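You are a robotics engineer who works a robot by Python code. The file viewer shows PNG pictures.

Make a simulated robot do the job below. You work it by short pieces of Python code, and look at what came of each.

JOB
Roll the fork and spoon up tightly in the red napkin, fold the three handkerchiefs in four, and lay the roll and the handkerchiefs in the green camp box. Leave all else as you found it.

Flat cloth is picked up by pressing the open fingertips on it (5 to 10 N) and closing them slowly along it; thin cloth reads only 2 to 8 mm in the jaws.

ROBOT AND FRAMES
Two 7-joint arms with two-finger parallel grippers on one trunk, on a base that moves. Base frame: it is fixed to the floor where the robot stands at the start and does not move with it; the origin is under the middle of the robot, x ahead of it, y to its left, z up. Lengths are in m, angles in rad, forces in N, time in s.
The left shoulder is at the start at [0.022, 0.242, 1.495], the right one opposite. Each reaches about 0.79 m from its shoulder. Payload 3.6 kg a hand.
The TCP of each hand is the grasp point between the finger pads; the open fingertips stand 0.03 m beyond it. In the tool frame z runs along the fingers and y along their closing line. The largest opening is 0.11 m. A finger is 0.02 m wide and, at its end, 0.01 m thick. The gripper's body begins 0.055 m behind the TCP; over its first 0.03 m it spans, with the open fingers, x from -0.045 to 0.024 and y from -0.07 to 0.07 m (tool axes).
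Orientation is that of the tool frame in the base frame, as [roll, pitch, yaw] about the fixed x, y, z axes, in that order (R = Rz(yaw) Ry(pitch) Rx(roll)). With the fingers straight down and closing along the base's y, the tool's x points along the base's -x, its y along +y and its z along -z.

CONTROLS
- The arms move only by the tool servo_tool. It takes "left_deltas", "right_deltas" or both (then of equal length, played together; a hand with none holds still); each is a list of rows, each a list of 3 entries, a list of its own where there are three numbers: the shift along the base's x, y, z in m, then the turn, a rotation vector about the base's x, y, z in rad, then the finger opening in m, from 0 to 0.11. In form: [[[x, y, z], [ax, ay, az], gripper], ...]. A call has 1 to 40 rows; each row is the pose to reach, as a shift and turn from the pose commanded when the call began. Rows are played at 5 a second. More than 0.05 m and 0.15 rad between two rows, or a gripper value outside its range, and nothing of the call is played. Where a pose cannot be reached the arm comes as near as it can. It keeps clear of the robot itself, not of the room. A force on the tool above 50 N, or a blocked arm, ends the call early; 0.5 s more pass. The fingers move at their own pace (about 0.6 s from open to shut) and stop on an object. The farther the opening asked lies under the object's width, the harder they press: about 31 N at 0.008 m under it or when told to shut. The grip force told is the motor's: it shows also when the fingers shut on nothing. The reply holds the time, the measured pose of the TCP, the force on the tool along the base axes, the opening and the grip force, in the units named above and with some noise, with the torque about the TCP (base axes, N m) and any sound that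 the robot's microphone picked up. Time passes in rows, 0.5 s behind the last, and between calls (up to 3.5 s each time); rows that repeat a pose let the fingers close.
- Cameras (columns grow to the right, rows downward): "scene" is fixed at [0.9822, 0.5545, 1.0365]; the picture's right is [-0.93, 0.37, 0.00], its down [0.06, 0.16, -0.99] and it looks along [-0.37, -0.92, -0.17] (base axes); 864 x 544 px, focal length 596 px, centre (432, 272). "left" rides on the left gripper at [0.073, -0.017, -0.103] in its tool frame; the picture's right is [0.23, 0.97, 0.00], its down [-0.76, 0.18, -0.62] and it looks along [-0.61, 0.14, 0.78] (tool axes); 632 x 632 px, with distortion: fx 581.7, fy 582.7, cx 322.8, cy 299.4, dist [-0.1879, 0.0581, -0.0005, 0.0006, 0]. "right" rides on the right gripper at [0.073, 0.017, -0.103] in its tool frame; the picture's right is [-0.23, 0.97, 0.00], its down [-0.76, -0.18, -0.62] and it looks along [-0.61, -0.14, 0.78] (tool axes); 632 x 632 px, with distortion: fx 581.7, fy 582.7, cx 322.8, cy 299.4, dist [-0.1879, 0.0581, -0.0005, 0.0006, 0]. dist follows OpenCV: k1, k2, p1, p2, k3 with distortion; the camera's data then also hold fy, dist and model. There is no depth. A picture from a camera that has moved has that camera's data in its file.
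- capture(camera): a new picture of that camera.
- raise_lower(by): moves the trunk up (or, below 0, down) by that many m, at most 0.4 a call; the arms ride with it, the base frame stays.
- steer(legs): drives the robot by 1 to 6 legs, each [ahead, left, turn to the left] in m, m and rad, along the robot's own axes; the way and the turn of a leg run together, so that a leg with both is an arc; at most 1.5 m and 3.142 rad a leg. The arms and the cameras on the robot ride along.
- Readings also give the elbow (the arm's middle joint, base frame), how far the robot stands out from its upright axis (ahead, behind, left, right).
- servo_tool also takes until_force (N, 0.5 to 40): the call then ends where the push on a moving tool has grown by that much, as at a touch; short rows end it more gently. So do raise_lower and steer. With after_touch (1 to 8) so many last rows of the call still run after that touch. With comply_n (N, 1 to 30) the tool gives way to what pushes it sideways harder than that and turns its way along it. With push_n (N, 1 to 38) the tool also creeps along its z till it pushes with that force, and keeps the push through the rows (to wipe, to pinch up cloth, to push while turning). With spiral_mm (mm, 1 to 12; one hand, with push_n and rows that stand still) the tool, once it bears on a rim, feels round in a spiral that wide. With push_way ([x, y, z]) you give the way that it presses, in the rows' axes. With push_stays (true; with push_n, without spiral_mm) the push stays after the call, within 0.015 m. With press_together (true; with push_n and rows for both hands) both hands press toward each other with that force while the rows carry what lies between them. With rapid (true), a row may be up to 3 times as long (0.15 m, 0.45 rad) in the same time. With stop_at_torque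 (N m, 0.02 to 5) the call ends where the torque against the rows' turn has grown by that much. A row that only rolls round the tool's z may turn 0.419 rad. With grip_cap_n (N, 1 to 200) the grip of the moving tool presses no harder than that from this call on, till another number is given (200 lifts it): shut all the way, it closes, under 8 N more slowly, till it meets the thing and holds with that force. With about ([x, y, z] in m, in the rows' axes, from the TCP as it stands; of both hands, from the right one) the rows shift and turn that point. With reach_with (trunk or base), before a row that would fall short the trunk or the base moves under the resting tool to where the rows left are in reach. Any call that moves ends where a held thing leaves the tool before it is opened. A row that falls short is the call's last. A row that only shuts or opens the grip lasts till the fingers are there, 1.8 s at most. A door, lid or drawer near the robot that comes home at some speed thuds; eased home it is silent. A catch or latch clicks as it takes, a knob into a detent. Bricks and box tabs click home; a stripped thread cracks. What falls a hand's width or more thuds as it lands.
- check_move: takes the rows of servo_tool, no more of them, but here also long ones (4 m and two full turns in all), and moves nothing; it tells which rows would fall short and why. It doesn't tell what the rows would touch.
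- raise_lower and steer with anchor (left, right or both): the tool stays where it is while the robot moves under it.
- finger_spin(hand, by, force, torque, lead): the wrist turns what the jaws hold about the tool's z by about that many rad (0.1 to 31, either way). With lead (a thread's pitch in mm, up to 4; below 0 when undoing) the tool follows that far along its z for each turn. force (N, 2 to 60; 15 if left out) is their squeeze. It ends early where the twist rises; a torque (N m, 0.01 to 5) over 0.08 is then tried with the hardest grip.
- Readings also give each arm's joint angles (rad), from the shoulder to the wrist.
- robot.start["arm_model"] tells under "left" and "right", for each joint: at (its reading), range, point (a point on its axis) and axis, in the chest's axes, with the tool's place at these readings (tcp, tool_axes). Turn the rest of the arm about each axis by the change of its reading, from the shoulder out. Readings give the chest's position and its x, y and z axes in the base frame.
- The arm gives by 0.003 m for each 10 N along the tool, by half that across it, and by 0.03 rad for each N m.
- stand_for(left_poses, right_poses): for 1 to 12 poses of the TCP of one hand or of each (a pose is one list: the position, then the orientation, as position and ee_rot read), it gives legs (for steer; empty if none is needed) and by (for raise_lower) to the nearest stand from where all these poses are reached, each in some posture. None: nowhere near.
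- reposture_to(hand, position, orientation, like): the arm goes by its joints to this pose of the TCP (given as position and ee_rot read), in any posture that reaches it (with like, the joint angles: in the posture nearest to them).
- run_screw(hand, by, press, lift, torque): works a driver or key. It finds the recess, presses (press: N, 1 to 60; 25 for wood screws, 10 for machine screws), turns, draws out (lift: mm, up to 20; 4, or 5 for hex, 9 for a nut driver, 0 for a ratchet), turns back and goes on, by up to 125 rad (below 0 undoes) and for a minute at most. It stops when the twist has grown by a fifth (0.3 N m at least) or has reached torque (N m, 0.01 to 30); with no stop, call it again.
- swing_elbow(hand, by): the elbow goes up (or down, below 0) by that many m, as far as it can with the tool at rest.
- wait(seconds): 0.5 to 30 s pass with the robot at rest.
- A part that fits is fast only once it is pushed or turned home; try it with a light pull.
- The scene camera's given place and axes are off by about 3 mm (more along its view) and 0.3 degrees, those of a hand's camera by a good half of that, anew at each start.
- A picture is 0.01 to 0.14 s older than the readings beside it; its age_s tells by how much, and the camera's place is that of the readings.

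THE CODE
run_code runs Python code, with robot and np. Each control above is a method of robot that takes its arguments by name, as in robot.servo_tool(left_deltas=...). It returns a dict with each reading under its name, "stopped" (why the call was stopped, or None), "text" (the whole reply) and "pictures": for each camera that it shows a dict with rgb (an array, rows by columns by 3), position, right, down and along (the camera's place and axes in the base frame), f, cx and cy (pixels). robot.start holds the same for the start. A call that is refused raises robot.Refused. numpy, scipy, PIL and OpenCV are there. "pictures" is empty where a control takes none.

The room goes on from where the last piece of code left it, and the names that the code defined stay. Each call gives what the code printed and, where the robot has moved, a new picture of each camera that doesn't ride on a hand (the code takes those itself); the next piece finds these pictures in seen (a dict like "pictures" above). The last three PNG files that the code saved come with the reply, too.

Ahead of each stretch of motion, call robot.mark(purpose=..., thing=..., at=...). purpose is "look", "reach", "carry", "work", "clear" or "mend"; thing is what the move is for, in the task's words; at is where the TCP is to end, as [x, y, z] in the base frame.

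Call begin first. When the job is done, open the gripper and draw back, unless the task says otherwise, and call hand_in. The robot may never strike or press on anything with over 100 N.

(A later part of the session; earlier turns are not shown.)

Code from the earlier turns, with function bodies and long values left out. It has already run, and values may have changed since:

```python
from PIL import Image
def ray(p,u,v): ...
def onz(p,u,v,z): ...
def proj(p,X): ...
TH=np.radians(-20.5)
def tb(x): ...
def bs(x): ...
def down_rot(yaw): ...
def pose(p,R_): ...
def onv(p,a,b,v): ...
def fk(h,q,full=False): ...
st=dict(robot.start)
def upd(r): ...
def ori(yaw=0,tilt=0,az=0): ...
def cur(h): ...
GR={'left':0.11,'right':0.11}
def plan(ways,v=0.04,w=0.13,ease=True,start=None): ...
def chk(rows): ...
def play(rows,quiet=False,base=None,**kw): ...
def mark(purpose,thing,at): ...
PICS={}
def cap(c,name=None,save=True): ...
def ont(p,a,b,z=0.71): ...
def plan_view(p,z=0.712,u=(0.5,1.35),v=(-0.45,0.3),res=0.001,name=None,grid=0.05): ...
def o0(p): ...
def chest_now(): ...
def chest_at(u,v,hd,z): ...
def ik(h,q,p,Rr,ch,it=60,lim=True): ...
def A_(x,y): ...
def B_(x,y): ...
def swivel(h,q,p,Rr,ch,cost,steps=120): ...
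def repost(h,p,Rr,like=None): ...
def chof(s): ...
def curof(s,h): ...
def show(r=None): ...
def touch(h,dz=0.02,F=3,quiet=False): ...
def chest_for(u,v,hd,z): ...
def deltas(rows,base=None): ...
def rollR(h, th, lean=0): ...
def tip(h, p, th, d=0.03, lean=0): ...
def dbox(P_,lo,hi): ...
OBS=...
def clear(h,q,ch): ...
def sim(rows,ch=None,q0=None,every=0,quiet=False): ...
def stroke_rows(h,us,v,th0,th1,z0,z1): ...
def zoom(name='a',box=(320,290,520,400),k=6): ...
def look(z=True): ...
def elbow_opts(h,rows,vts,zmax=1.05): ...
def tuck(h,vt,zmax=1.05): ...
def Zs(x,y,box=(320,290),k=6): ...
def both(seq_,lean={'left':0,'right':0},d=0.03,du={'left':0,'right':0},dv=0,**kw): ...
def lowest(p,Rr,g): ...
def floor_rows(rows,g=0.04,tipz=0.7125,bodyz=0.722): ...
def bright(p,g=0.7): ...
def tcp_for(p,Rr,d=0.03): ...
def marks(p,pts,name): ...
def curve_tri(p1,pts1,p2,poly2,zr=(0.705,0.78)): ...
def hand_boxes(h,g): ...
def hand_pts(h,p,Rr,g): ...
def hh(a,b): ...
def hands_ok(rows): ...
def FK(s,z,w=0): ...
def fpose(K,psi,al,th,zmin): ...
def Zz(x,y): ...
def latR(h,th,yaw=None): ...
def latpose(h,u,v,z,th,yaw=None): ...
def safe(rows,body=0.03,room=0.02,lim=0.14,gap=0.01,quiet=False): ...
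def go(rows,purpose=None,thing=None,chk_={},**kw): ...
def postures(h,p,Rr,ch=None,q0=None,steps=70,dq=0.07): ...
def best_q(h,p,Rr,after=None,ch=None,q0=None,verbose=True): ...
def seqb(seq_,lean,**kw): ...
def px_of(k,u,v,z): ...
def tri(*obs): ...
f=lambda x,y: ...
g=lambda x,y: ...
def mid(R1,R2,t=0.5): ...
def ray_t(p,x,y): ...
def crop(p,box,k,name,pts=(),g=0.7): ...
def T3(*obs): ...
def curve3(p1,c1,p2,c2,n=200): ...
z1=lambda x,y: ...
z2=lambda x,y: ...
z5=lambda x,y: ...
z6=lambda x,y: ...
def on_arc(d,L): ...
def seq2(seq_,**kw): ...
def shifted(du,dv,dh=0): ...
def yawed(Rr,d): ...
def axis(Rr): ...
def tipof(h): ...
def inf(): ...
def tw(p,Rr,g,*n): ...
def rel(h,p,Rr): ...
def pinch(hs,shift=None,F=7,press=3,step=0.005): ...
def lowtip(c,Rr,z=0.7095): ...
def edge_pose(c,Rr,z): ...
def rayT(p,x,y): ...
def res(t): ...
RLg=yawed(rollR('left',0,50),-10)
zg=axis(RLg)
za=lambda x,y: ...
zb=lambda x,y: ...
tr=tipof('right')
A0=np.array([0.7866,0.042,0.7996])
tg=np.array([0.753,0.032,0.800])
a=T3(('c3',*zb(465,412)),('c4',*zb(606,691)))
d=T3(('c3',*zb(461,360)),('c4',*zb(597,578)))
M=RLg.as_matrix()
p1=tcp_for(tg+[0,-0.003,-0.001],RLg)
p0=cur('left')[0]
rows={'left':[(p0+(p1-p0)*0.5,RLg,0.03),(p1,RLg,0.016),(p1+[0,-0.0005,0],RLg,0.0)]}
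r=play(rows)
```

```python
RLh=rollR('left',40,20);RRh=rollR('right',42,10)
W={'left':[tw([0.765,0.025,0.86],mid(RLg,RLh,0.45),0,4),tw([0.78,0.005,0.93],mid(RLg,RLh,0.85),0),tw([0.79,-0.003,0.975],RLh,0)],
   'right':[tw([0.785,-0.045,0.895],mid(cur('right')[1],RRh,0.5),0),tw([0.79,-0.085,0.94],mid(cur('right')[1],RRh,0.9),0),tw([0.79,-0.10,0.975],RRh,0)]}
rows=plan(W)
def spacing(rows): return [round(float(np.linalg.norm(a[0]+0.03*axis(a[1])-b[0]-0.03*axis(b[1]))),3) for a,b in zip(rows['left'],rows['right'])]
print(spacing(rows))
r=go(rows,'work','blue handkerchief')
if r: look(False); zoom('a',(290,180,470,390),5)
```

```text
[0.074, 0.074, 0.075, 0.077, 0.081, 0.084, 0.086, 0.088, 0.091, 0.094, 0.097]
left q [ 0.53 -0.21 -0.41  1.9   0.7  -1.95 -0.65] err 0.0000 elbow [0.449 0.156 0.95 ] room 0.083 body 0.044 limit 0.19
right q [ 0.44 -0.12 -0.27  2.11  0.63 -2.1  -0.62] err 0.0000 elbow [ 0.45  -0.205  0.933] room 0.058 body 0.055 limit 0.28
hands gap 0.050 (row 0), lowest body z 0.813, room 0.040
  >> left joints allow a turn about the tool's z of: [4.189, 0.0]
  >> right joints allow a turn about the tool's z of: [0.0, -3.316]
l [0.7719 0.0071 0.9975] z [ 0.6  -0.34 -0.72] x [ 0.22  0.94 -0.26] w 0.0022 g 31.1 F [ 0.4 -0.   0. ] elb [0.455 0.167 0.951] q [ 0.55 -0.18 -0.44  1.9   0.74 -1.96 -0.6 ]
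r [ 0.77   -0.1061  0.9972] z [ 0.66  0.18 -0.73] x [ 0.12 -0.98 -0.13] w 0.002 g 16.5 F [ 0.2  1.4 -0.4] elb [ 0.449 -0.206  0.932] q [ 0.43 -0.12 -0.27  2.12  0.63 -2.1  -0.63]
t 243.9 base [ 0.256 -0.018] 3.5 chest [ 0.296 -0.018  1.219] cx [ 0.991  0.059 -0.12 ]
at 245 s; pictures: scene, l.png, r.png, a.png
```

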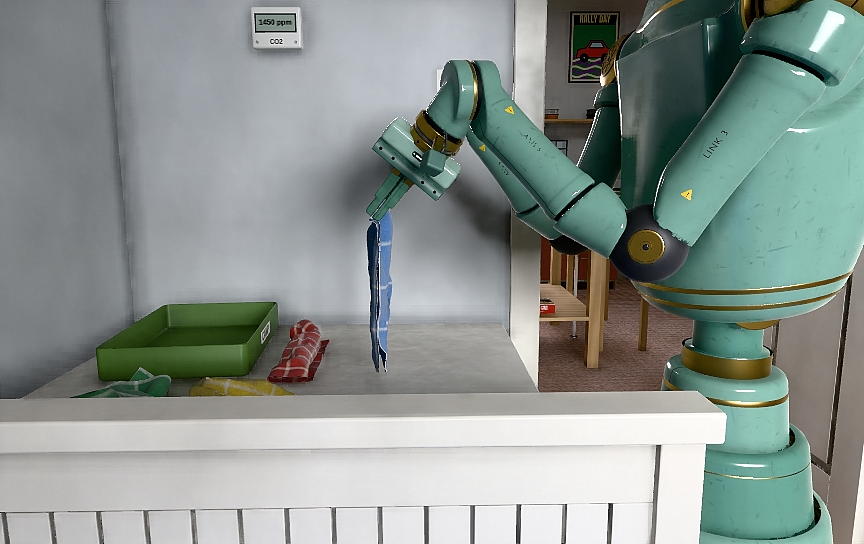

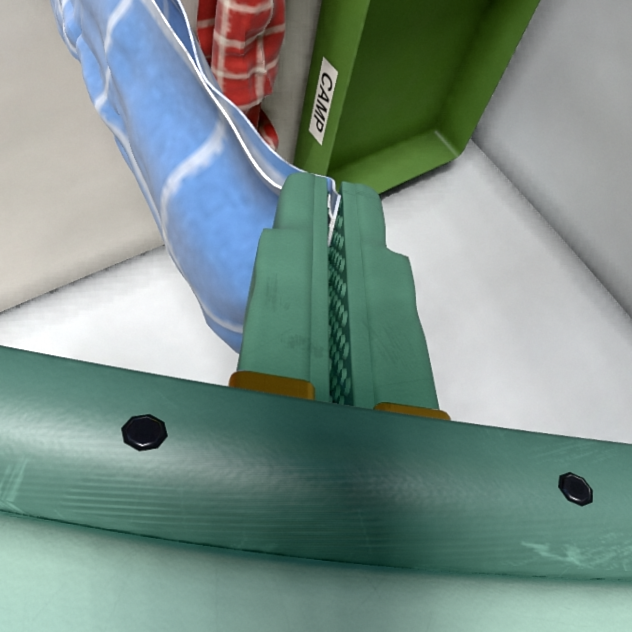

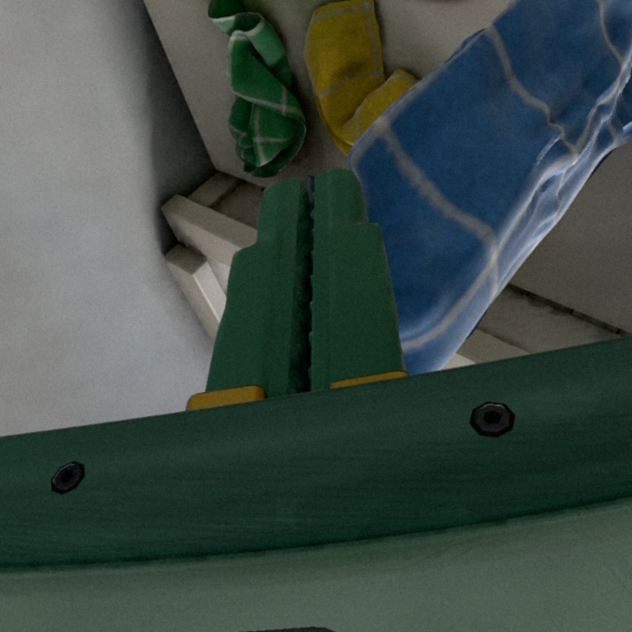

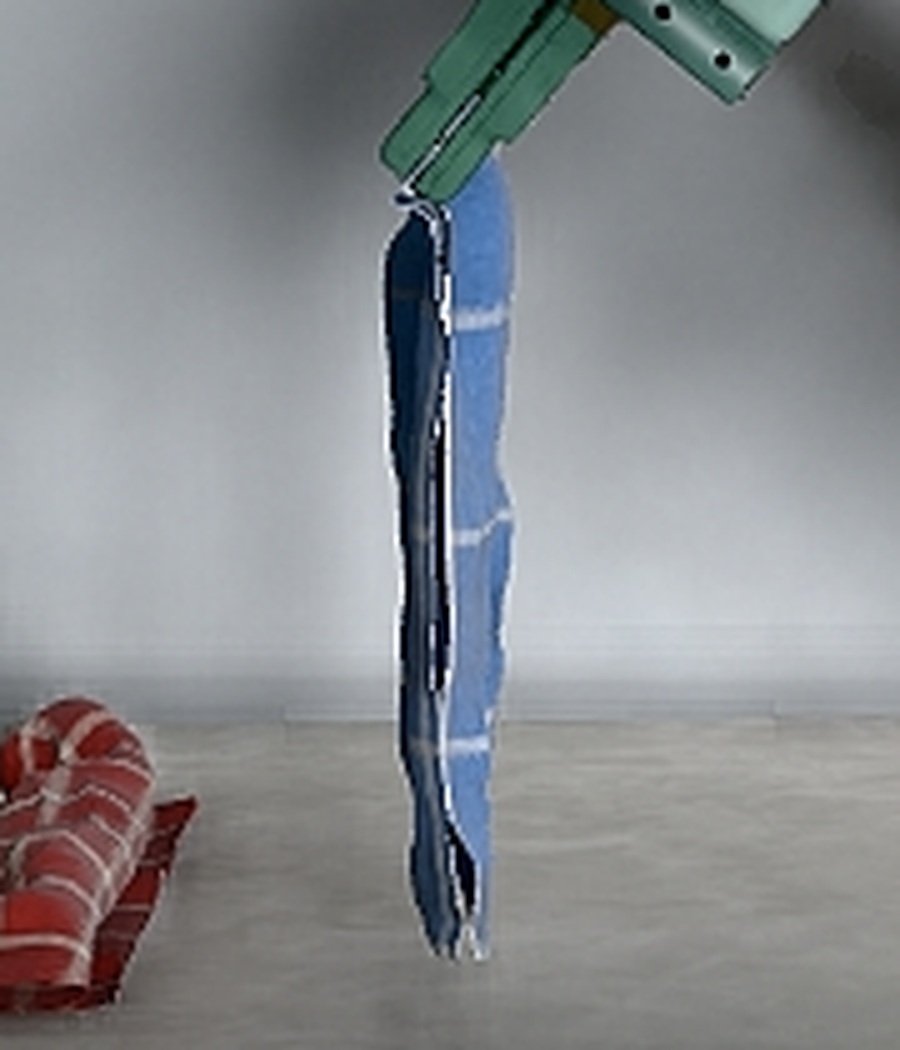

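```python
print(onv(PICS['sz'],384,372,0.003),onv(PICS['sz'],376,372,0.003))
ch,s0=shifted(-0.195,0.0)
VV={'left':-0.0035,'right':-0.0995}
def drape(u0,L,lL=20,lR=10,th=42,**kw):
    zt=0.711+L
    return seq2([(u0,zt+0.014,th,lL,lR,0,2),(u0+0.02,zt-0.011,th,lL,lR,0,3),(u0+0.10,zt-0.093,th,lL,lR,0,7),(u0+0.102,zt-0.122,th,lL,lR,0,3),(u0+0.042,0.762,th+2,lL*0.7,lR,0,5)],**kw)
rows=drape(0.595,0.223,start=s0);q0=sim(rows,ch)
r2=seq2([(0.607,0.726,45,10,8,0,4)],start={h:rows[h][-1][:2] for h in rows});sim(r2,ch,q0);print(hh(r2['left'][-1],r2['right'][-1]),[lowest(*r2[h][-1][:2],0.002) for h in r2])
```

```text
[0.778 0.003 0.737] [0.79  0.003 0.737]
left q [ 0.47 -0.07 -0.6   1.27  0.21 -0.96 -0.81] err 0.0000 elbow [0.238 0.194 0.934] room 0.121 body 0.056 limit 0.26
right q [ 0.34  0.11 -0.46  1.51  0.25 -1.07 -0.78] err 0.0002 elbow [ 0.231 -0.273  0.919] room 0.141 body 0.058 limit 0.31
left q [ 0.38 -0.1  -0.62  1.25 -0.02 -0.89 -0.7 ] err 0.0000 elbow [0.21  0.184 0.924] room 0.123 body 0.046 limit 0.31
right q [ 0.25  0.1  -0.48  1.49  0.08 -0.96 -0.72] err 0.0000 elbow [ 0.202 -0.27   0.911] room 0.147 body 0.077 limit 0.50
0.030720861281043975 [(np.float64(0.717), np.float64(0.7313)), (np.float64(0.7172), np.float64(0.7322))]
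at 245 s; pictures: none, as the robot has not moved
```

```python
mark('carry','blue handkerchief',cur('right')[0]+[-0.195,0,0])
r=upd(robot.steer(legs=[[-0.195,0.012,0.0]]));show(r)
def base_now(): x,y,hd=st['robot x, y, heading'];return tb([x,y,0])
BASE=base_now();print(tipof('left'),tipof('right'))
```

```text
l [0.5771 0.008  0.9975] z [ 0.6  -0.34 -0.72] x [ 0.22  0.94 -0.26] w 0.0022 g 31.2 F [-0.2 -0.7  0. ] elb [0.262 0.168 0.95 ] q [ 0.55 -0.18 -0.44  1.9   0.74 -1.95 -0.6 ]
r [ 0.5755 -0.1054  0.997 ] z [ 0.67  0.17 -0.73] x [ 0.12 -0.99 -0.13] w 0.002 g 16.3 F [0.1 1.2 0. ] elb [ 0.255 -0.206  0.932] q [ 0.43 -0.12 -0.27  2.12  0.62 -2.09 -0.62]
t 246.5 base [ 0.059 -0.022] 3.4 chest [ 0.101 -0.017  1.219] cx [ 0.991  0.059 -0.12 ]
[ 0.59514812 -0.00227767  0.97583286] [ 0.59542618 -0.10030339  0.97519759]
at 247 s; pictures: scene
```

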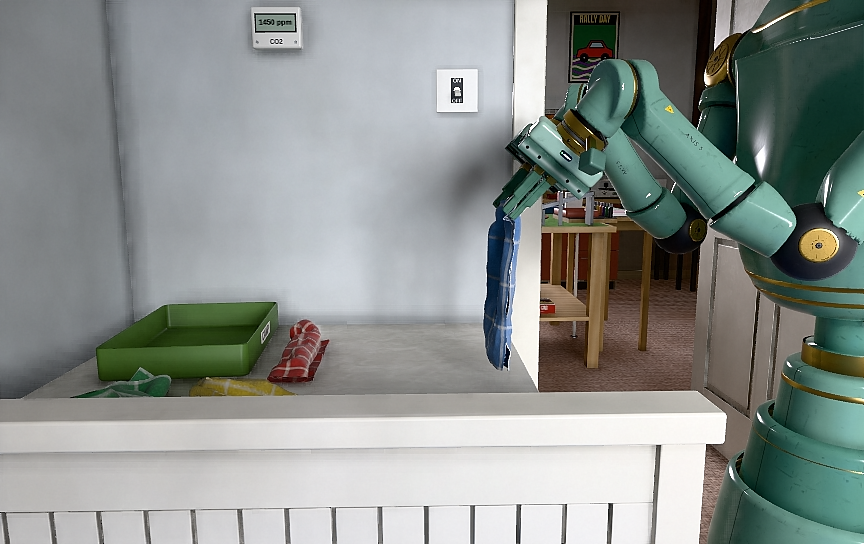

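```python
VV={'left':-0.0035,'right':-0.0995}
rows=drape(0.595,0.238)
r=go(rows,'work','blue handkerchief')
if r:
    look(False); zoom('a',(400,300,560,400),6)
    a=plan_view(bright(PICS['l'],0.6),z=0.712,u=(0.55,0.75),v=(-0.15,0.05),res=0.0004,grid=0.02)
    b=plan_view(bright(PICS['r'],0.6),z=0.712,u=(0.55,0.75),v=(-0.15,0.05),res=0.0004,grid=0.02)
    Image.fromarray(np.hstack([a,b])).save('o1.png')
```

```text
left q [ 0.47 -0.07 -0.61  1.27  0.21 -0.96 -0.8 ] err 0.0002 elbow [0.239 0.195 0.935] room 0.122 body 0.054 limit 0.25
right q [ 0.34  0.11 -0.45  1.51  0.25 -1.07 -0.78] err 0.0002 elbow [ 0.23  -0.272  0.919] room 0.142 body 0.056 limit 0.29
hands gap 0.041 (row 19), lowest body z 0.766, room 0.100
  >> left joints allow a turn about the tool's z of: [4.014, -0.349]
  >> right joints allow a turn about the tool's z of: [0.698, -4.189]
l [0.6173 0.0038 0.7825] z [ 0.67 -0.24 -0.7 ] x [ 0.17  0.97 -0.18] w 0.0022 g 31.2 F [0.2 0.2 0.6] elb [0.24  0.197 0.935] q [ 0.48 -0.06 -0.62  1.28  0.22 -0.96 -0.78]
r [ 0.6169 -0.1047  0.7833] z [ 0.68  0.17 -0.71] x [ 0.12 -0.99 -0.12] w 0.002 g 16.9 F [0.6 0.5 0.1] elb [ 0.232 -0.275  0.919] q [ 0.35  0.12 -0.46  1.52  0.26 -1.08 -0.77]
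t 251.1 base [ 0.059 -0.022] 3.4 chest [ 0.102 -0.017  1.219] cx [ 0.991  0.059 -0.12 ]
at 251 s; pictures: scene, r.png, a.png, o1.png
```

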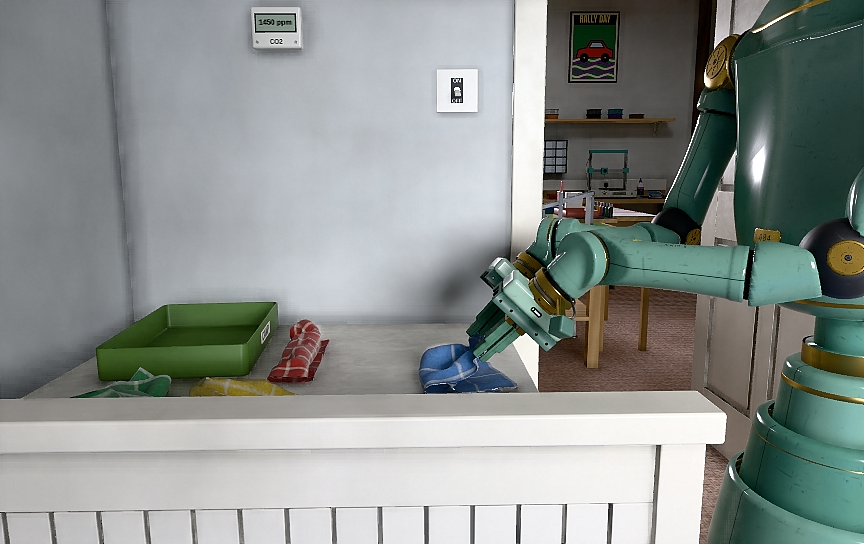

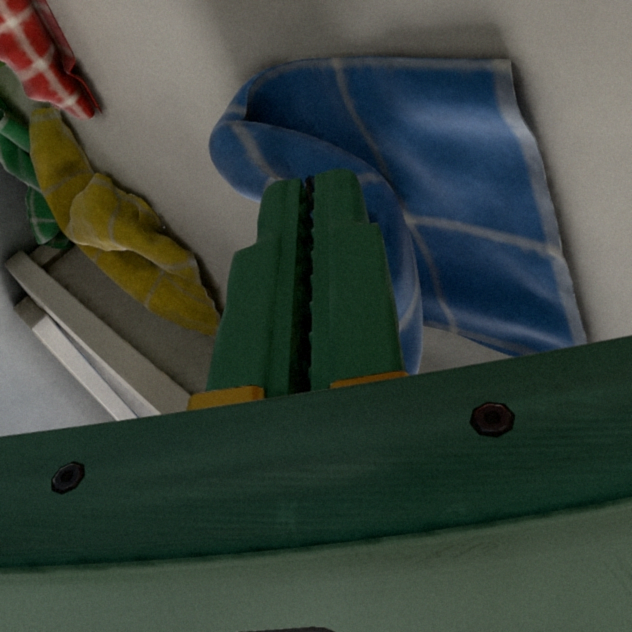

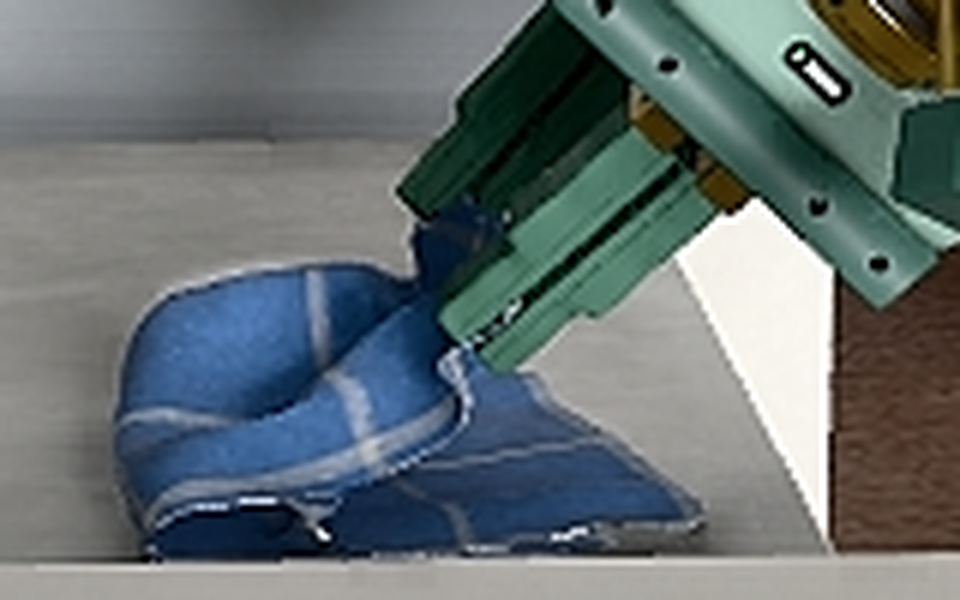

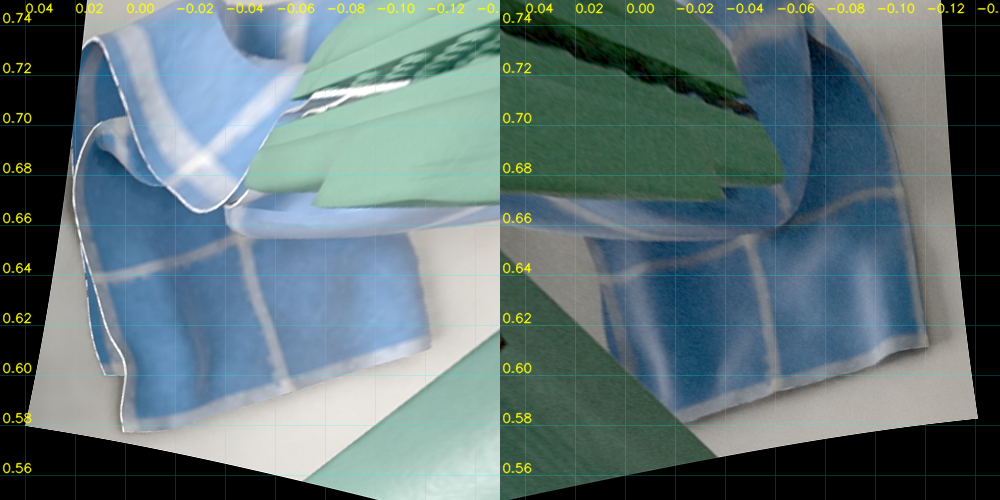

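```python
a=proj(PICS['l'],bs([0.60,0.005,0.712])[None])[0];print(a)
x,y=int(a[0]),int(a[1]);crop('l',(max(0,x-90),y-110,x+170,y+90),4.5,'o1');crop('sz',(470,370,530,398),16,'o2');
```

```text
[ 98.65892575 113.596643  ]
at 251 s; pictures: o1.png, o2.png
```

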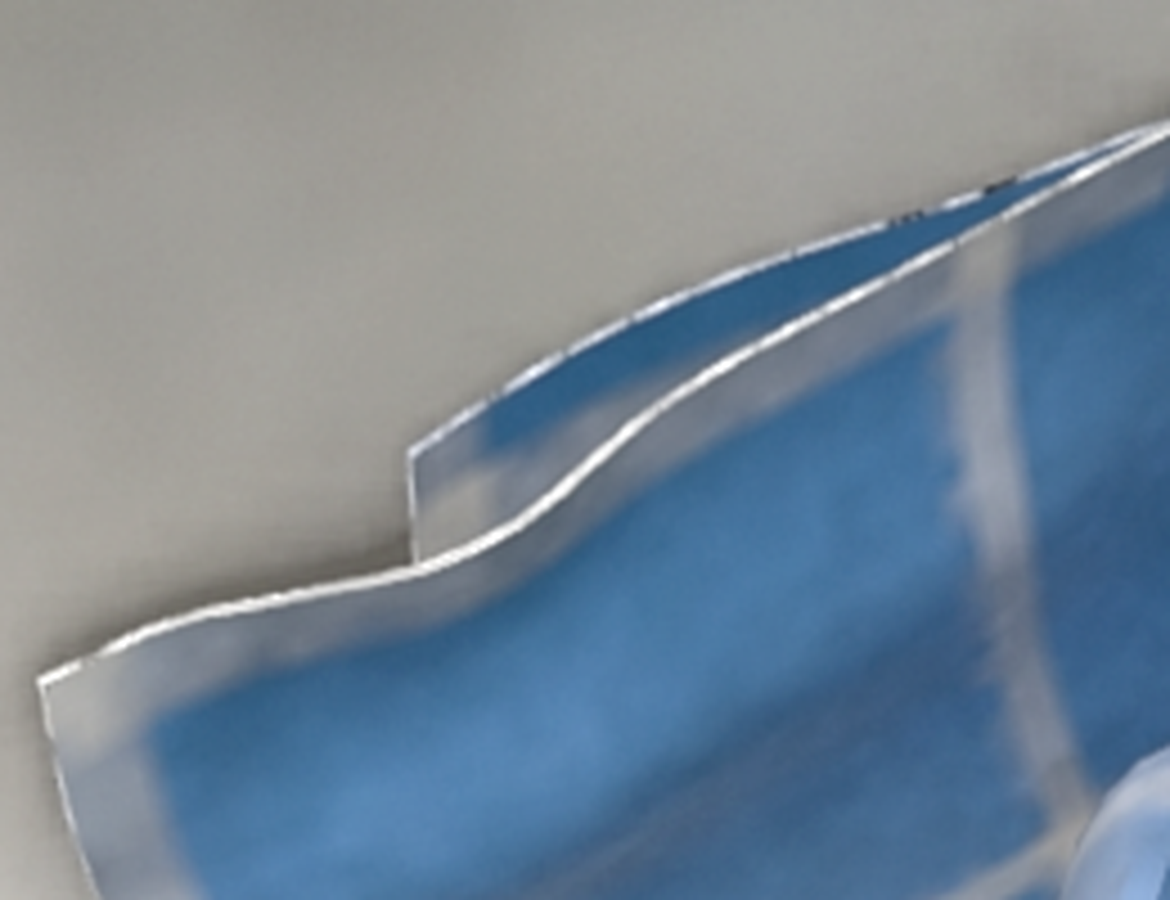

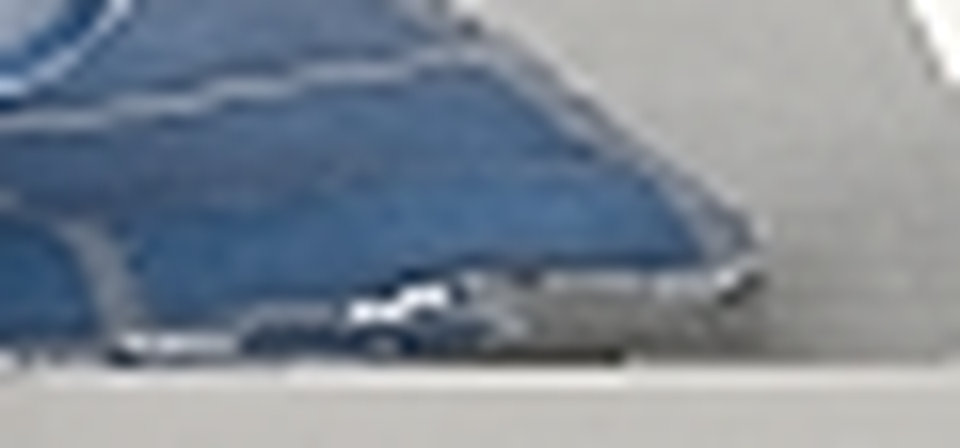

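```python
RLf=yawed(rollR('left',45,14),8);RRf=yawed(rollR('right',45,6),8)
tL=np.array([0.603,-0.011,0.728]);tR=np.array([0.629,-0.103,0.727])
rows=plan({'left':[tw(tL+[0.012,0.003,0.016],RLf,0,3),tw(tL,RLf,0,3)],'right':[tw(tR+[0.002,0.001,0.016],RRf,0,3),tw(tR,RRf,0,3)]})
print(spacing(rows))
r=go(rows,'work','blue handkerchief')
if r:
    look(False); zoom('a',(400,300,560,400),6)
```

```text
[0.095, 0.095, 0.095, 0.095, 0.095, 0.096]
left q [ 0.35 -0.14 -0.61  1.25 -0.12 -0.9  -0.57] err 0.0001 elbow [0.203 0.172 0.923] room 0.127 body 0.033 limit 0.26
right q [ 0.34  0.17 -0.53  1.43  0.23 -0.91 -0.85] err 0.0001 elbow [ 0.23 -0.29  0.92] room 0.138 body 0.092 limit 0.54
hands gap 0.034 (row 2), lowest body z 0.730, room 0.105
  >> left joints allow a turn about the tool's z of: [4.189, 0.0]
  >> right joints allow a turn about the tool's z of: [0.873, -4.014]
l [ 0.5816 -0.0064  0.748 ] z [ 0.71 -0.15 -0.69] x [ 0.04  0.98 -0.17] w 0.0022 g 31.2 F [ 0.5 -0.1  0.3] elb [0.207 0.179 0.924] q [ 0.36 -0.11 -0.65  1.25 -0.1  -0.91 -0.53]
r [ 0.6089 -0.1094  0.7479] z [ 0.68  0.21 -0.7 ] x [ 0.21 -0.97 -0.08] w 0.002 g 16.9 F [0.2 1.1 0.1] elb [ 0.231 -0.292  0.92 ] q [ 0.34  0.18 -0.53  1.43  0.24 -0.91 -0.86]
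t 252.7 base [ 0.059 -0.022] 3.4 chest [ 0.102 -0.017  1.219] cx [ 0.991  0.059 -0.12 ]
at 253 s; pictures: scene, l.png, r.png, a.png
```

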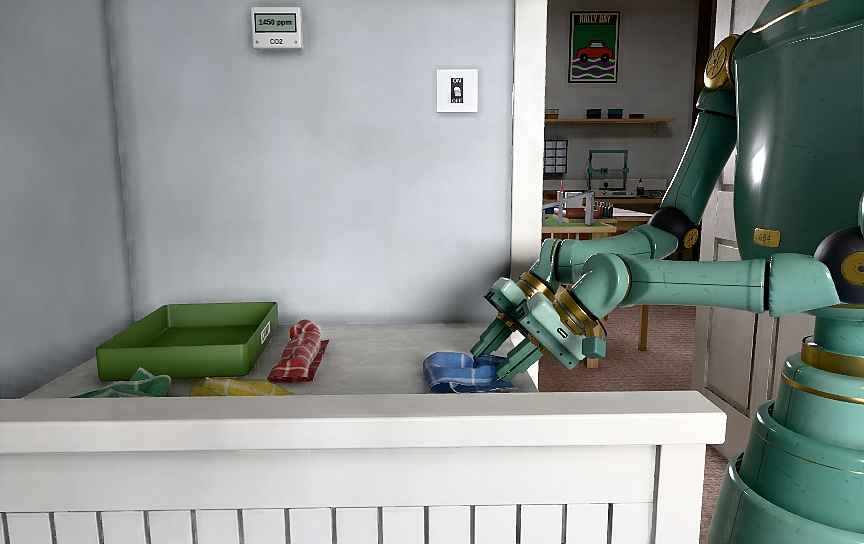

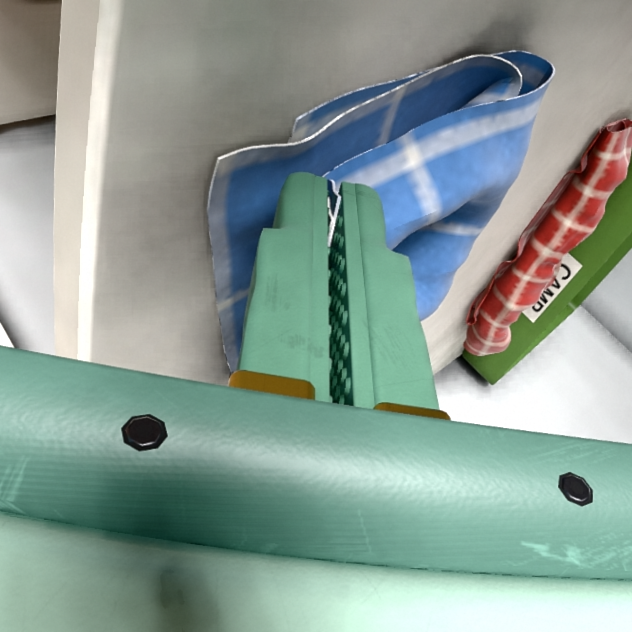

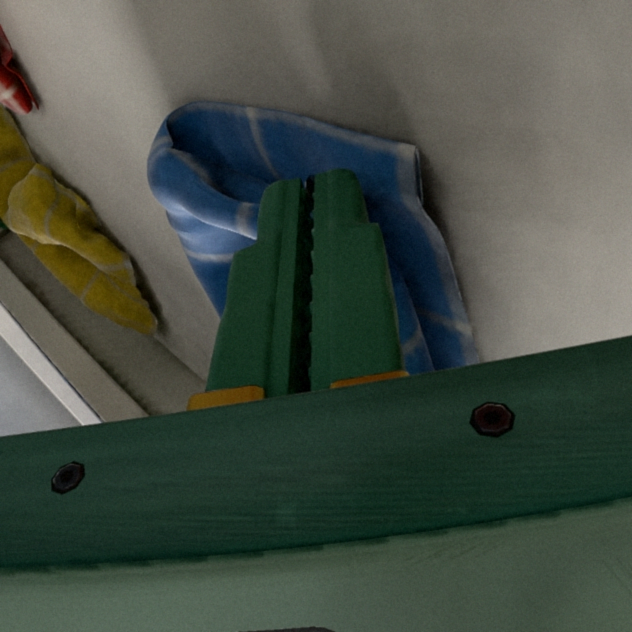

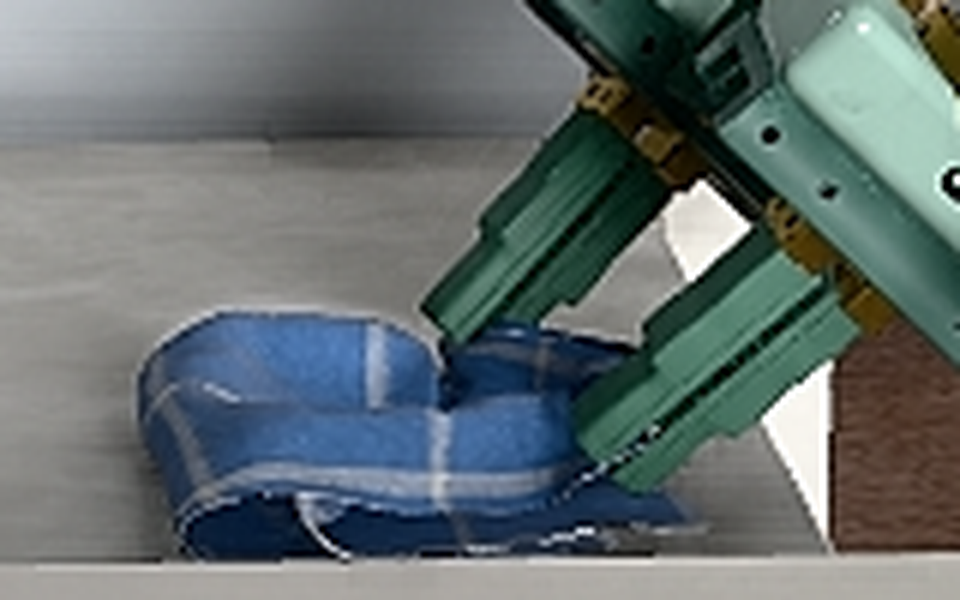

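```python
a=plan_view(bright(PICS['l'],0.7),z=0.712,u=(0.55,0.77),v=(-0.15,0.05),res=0.0004,grid=0.02)
b=plan_view(bright(PICS['r'],0.55),z=0.712,u=(0.55,0.77),v=(-0.15,0.05),res=0.0004,grid=0.02)
Image.fromarray(np.hstack([a,b])).save('o1.png');crop('r',(120,70,500,380),2.8,'o2',g=0.5);
```

```text
at 253 s; pictures: o1.png, o2.png
```

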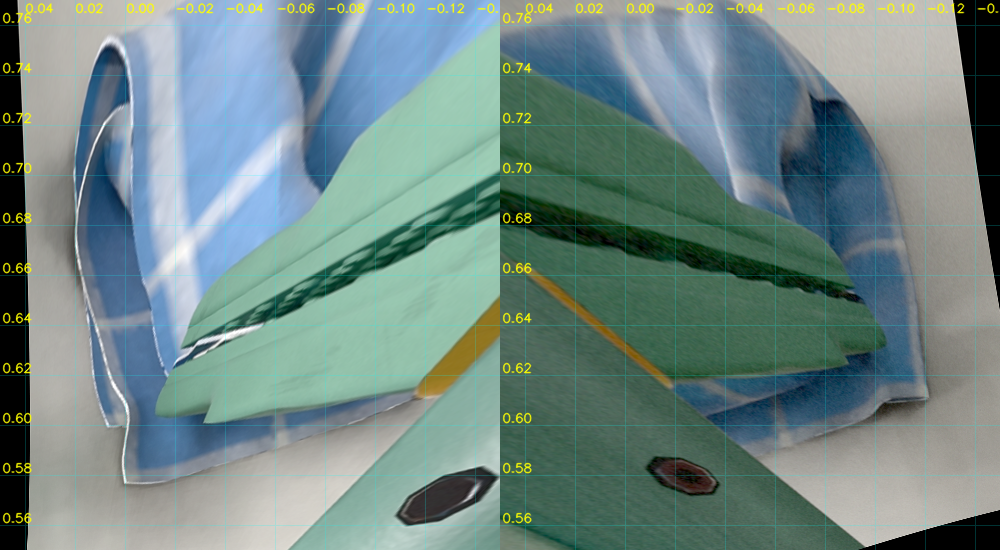

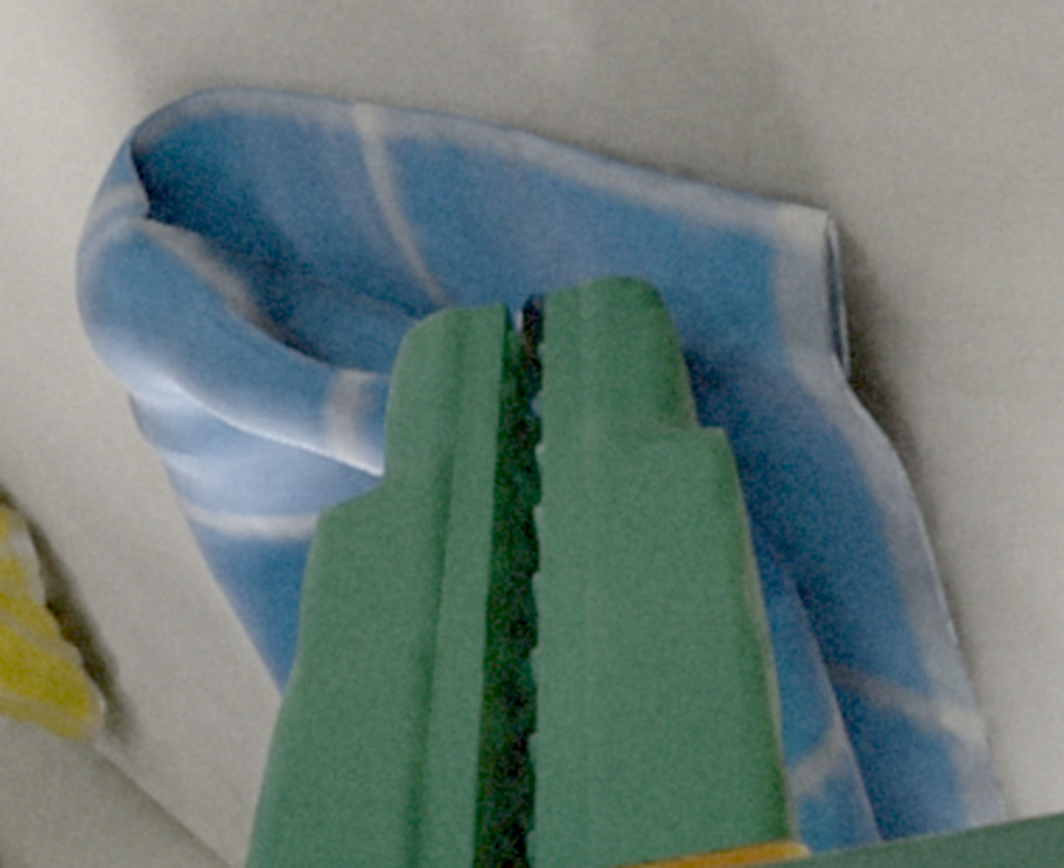

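```python
pL=cur('left')[0];pR=cur('right')[0]
RRt=ori(170,25,0);RLt=rollR('left',30,10)
W={'right':rel('right',pR,RRf)+[tw([0.61,-0.13,0.79],ori(105,38,5),0.025),tw([0.64,-0.14,0.85],ori(140,30,0),0.03),tw([0.63,-0.185,0.88],RRt,0.03)],
   'left':rel('left',pL,RLf)+[tw([0.58,0.02,0.79],rollR('left',40,14),0.025),tw([0.57,0.06,0.86],RLt,0.04),tw([0.55,0.10,0.92],RLt,0.04)]}
rows=plan(W)
r=go(rows,'clear','blue handkerchief')
if r:
    look(False); zoom('a',(400,320,560,400),6)
```

```text
right q [ 0.68  0.38 -0.55  1.75  1.05 -2.04 -1.65] err 0.0001 elbow [ 0.319 -0.348  0.98 ] room 0.067 body 0.097 limit 0.57
left q [ 0.38 -0.17 -0.25  2.05  0.79 -2.26 -0.61] err 0.0001 elbow [0.217 0.173 0.928] room 0.136 body 0.035 limit 0.23
hands gap 0.036 (row 0), lowest body z 0.732, room 0.090
  >> left joints allow a turn about the tool's z of: [3.142, 0.0]
  >> right joints allow a turn about the tool's z of: [2.443, -1.571]
l [0.5356 0.1054 0.946 ] z [ 0.5  -0.17 -0.85] x [ 0.08  0.99 -0.15] w 0.0401 g 0.1 F [ 0.1 -0.3  0.2] elb [0.22  0.188 0.927] q [ 0.4  -0.12 -0.29  2.05  0.83 -2.26 -0.55]
r [ 0.6172 -0.1854  0.9067] z [ 0.42  0.01 -0.91] x [ 0.89 -0.17  0.42] w 0.0282 g 0.0 F [ 0.3  0.4 -0.1] elb [ 0.317 -0.346  0.977] q [ 0.67  0.37 -0.54  1.75  1.04 -2.04 -1.67]
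t 256.6 base [ 0.059 -0.022] 3.4 chest [ 0.102 -0.017  1.219] cx [ 0.991  0.059 -0.12 ]
at 257 s; pictures: scene, l.png, r.png, a.png
```

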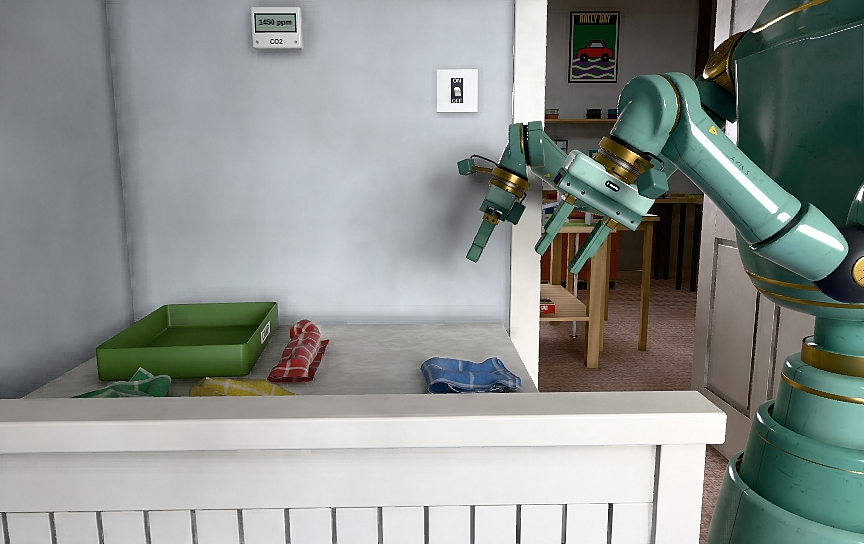

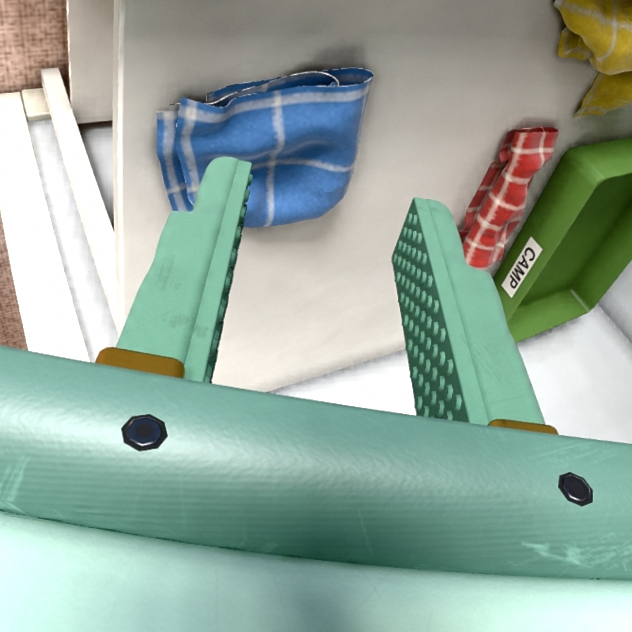

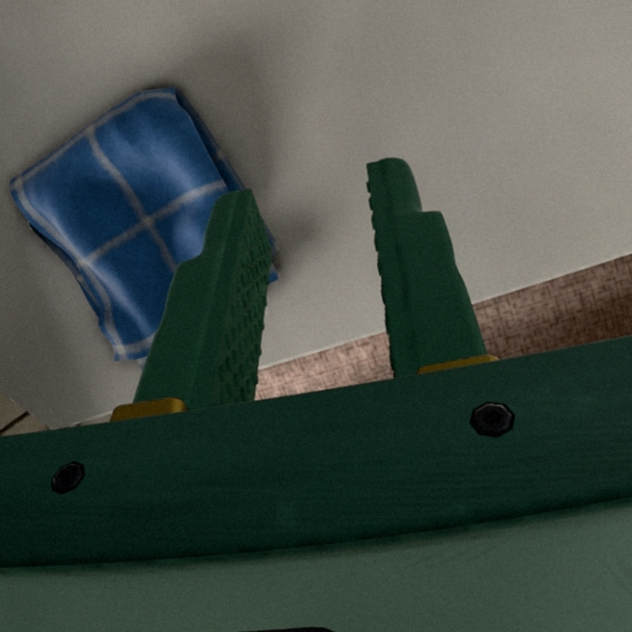

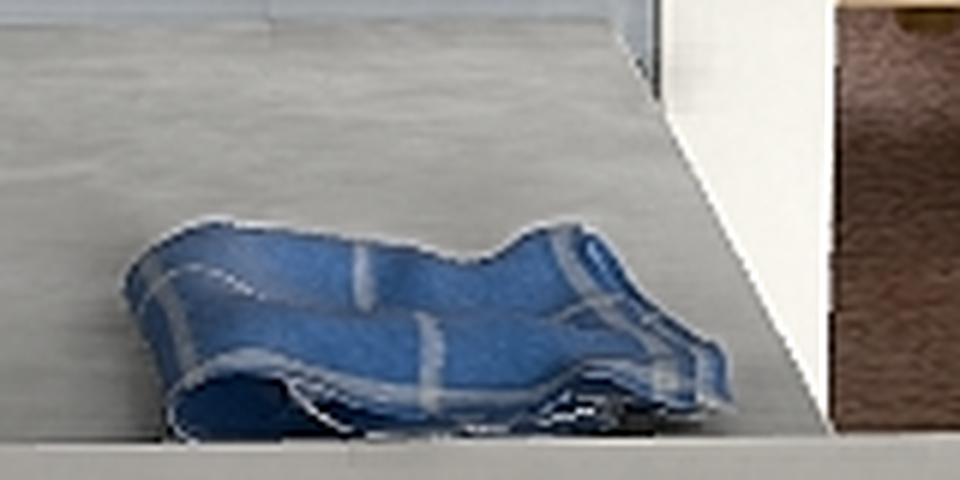

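```python
PICS['blue_l']=PICS['l'];PICS['blue_r']=PICS['r']
def heading(): return np.degrees(st['robot x, y, heading'][2]-TH)
def arc_leg(u,v,hd):
    b=base_now();h0=np.radians(heading());ph=np.radians(hd)-h0
    D=np.array([[np.cos(h0),np.sin(h0)],[-np.sin(h0),np.cos(h0)]])@(np.array([u,v])-b[:2])
    Vm=lambda ph:np.eye(2) if abs(ph)<1e-4 else np.array([[np.sin(ph),-(1-np.cos(ph))],[1-np.cos(ph),np.sin(ph)]])/ph
    d=np.linalg.solve(Vm(ph),D);worst={'left':9,'right':9};wh=9;low=9
    global BASE;BASE=b
    for t in np.linspace(0,1,21):
        dd=np.array([[np.cos(h0),-np.sin(h0)],[np.sin(h0),np.cos(h0)]])@(Vm(ph*t)@(d*t));ch,s=shifted(dd[0],dd[1],np.degrees(ph*t))
        for h in worst:
            worst[h]=min(worst[h],clear(h,np.array(st[h+'_joint angles']),ch)[0]);Wp=hand_pts(h,*s[h],GR[h]);wh=min(wh,min(dbox(Wp,*OBS[k]).min() for k in(0,1,2,4)))
    print('leg',d.round(3),round(ph,3),'arm room',{h:round(float(x),3) for h,x in worst.items()},'hand room %.3f'%wh,'tips',{h:(s[h][0]+0.03*axis(s[h][1])).round(3) for h in s})
    return [float(d[0]),float(d[1]),float(ph)],min(min(worst.values()),wh),s
leg,rm,s=arc_leg(0.31,-0.028,24)
if rm>0.025:
    mark('reach','yellow handkerchief',s['right'][0]);r=upd(robot.steer(legs=[leg]));show(r);BASE=base_now();look(False)
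```

```text
leg [ 0.244 -0.066] 0.359 arm room {'left': 0.068, 'right': 0.01} hand room 0.111 tips {'left': array([0.727, 0.259, 0.92 ]), 'right': array([0.902, 0.02 , 0.88 ])}
at 257 s; pictures: none, as the robot has not moved
```

```python
def drive(targets,purpose=None,thing=None,minroom=0.025,hand='right'):
    global BASE
    BASE=b0=base_now();hs=np.radians(heading());b=b0[:2].copy();h0=hs;legs=[];worst={'left':9,'right':9};wh=9
    Vm=lambda ph:np.eye(2) if abs(ph)<1e-4 else np.array([[np.sin(ph),-(1-np.cos(ph))],[1-np.cos(ph),np.sin(ph)]])/ph
    R2=lambda a:np.array([[np.cos(a),-np.sin(a)],[np.sin(a),np.cos(a)]])
    for u,v,hd in targets:
        ph=np.radians(hd)-h0;d=np.linalg.solve(Vm(ph),R2(-h0)@(np.array([u,v])-b))
        for t in np.linspace(0,1,15):
            dd=b+R2(h0)@(Vm(ph*t)@(d*t))-b0[:2];ch,s=shifted(dd[0],dd[1],np.degrees(h0+ph*t-hs))
            for h in worst:
                worst[h]=min(worst[h],clear(h,np.array(st[h+'_joint angles']),ch)[0]);Wp=hand_pts(h,*s[h],GR[h]);wh=min(wh,min(dbox(Wp,*OBS[k]).min() for k in(0,1,2,4)))
        legs.append([float(d[0]),float(d[1]),float(ph)]);b=np.array([u,v]);h0+=ph
    print('legs',np.round(legs,3).tolist(),'arm room',{h:round(float(x),3) for h,x in worst.items()},'hand room %.3f'%wh,'tips',{h:(s[h][0]+0.03*axis(s[h][1])).round(3) for h in s})
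    drive.ch,drive.s=ch,s
    if purpose and min(min(worst.values()),wh)>minroom:
        mark(purpose,thing,s[hand][0]);r=upd(robot.steer(legs=legs));show(r);BASE=base_now();return r
r=drive([(0.13,-0.018,20),(0.31,-0.028,24)],'reach','yellow handkerchief')
if r: look(False)
```

```text
legs [[0.071, -0.011, 0.289], [0.163, -0.077, 0.07]] arm room {'left': 0.068, 'right': 0.045} hand room 0.111 tips {'left': array([0.727, 0.259, 0.92 ]), 'right': array([0.902, 0.02 , 0.88 ])}
l [0.7147 0.2522 0.9459] z [ 0.52  0.01 -0.85] x [-0.26  0.95 -0.15] w 0.0401 g 0.1 F [0.1 0.  0.4] elb [0.39  0.222 0.927] q [ 0.4  -0.12 -0.29  2.05  0.83 -2.26 -0.55]
r [0.8909 0.0082 0.9072] z [ 0.4   0.15 -0.91] x [0.9  0.14 0.42] w 0.0282 g 0.0 F [-0.1  0.3  0. ] elb [ 0.664 -0.246  0.977] q [ 0.67  0.37 -0.54  1.75  1.04 -2.04 -1.66]
t 260.4 base [ 0.311 -0.026] 23.2 chest [ 0.35  -0.011  1.219] cx [ 0.911  0.395 -0.121]
at 260 s; pictures: scene, l.png, r.png
```

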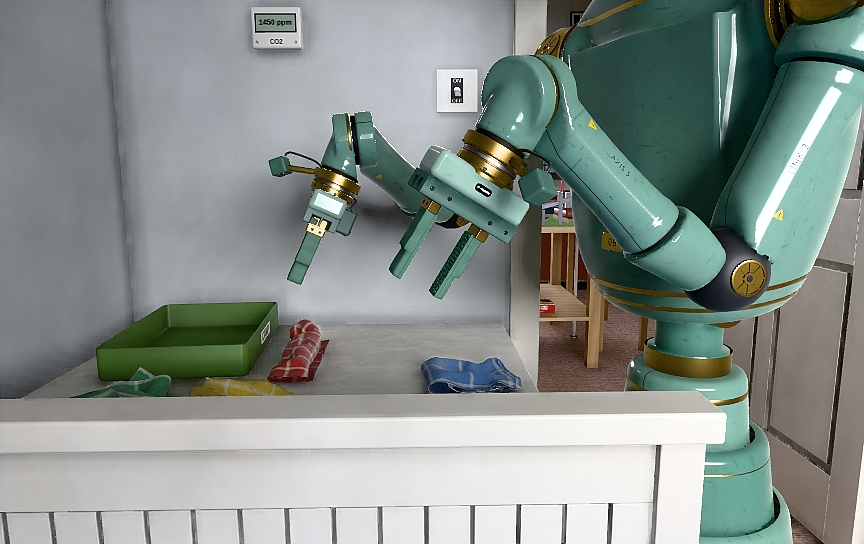

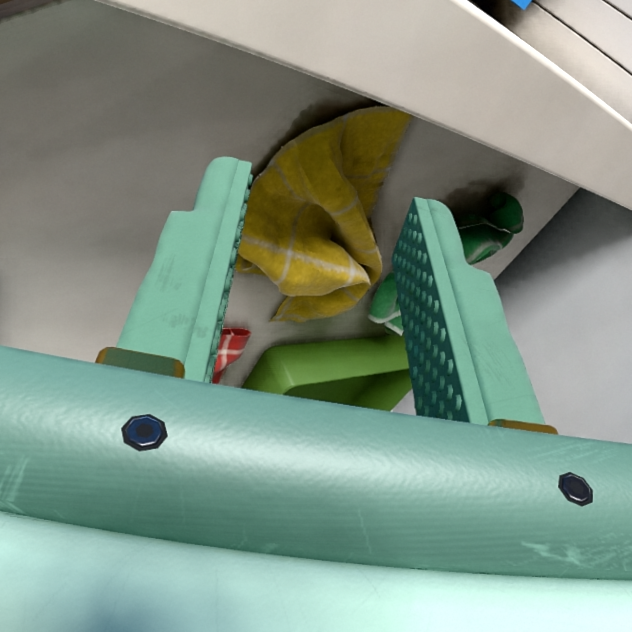

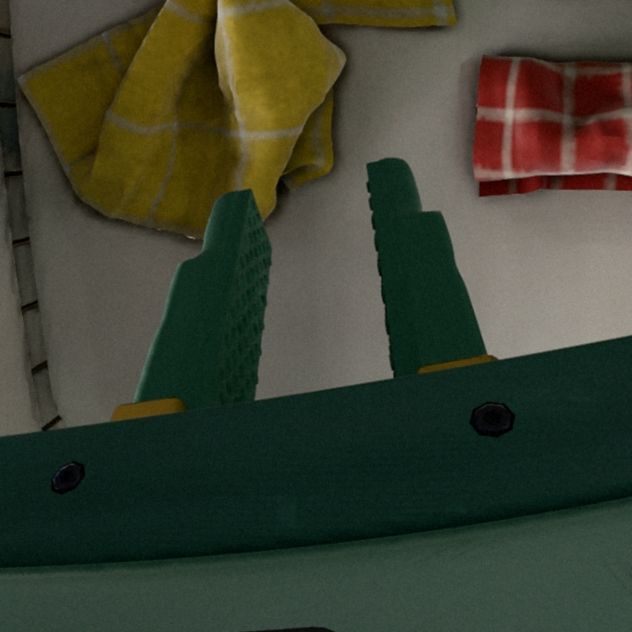

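```python
PICS['y1l']=PICS['l'];PICS['y1r']=PICS['r']
ims=[plan_view(bright(PICS[k],0.6),z=0.713,u=(0.84,1.10),v=(-0.10,0.24),res=0.0005,grid=0.02) for k in ('y1l','y1r','r3','r2')]
Image.fromarray(np.vstack([np.hstack(ims[:2]),np.hstack(ims[2:])])).save('o1.png')
crop('y1l',(220,90,420,350),4.5,'o2',g=0.6);
```

```text
at 260 s; pictures: o1.png, o2.png
```

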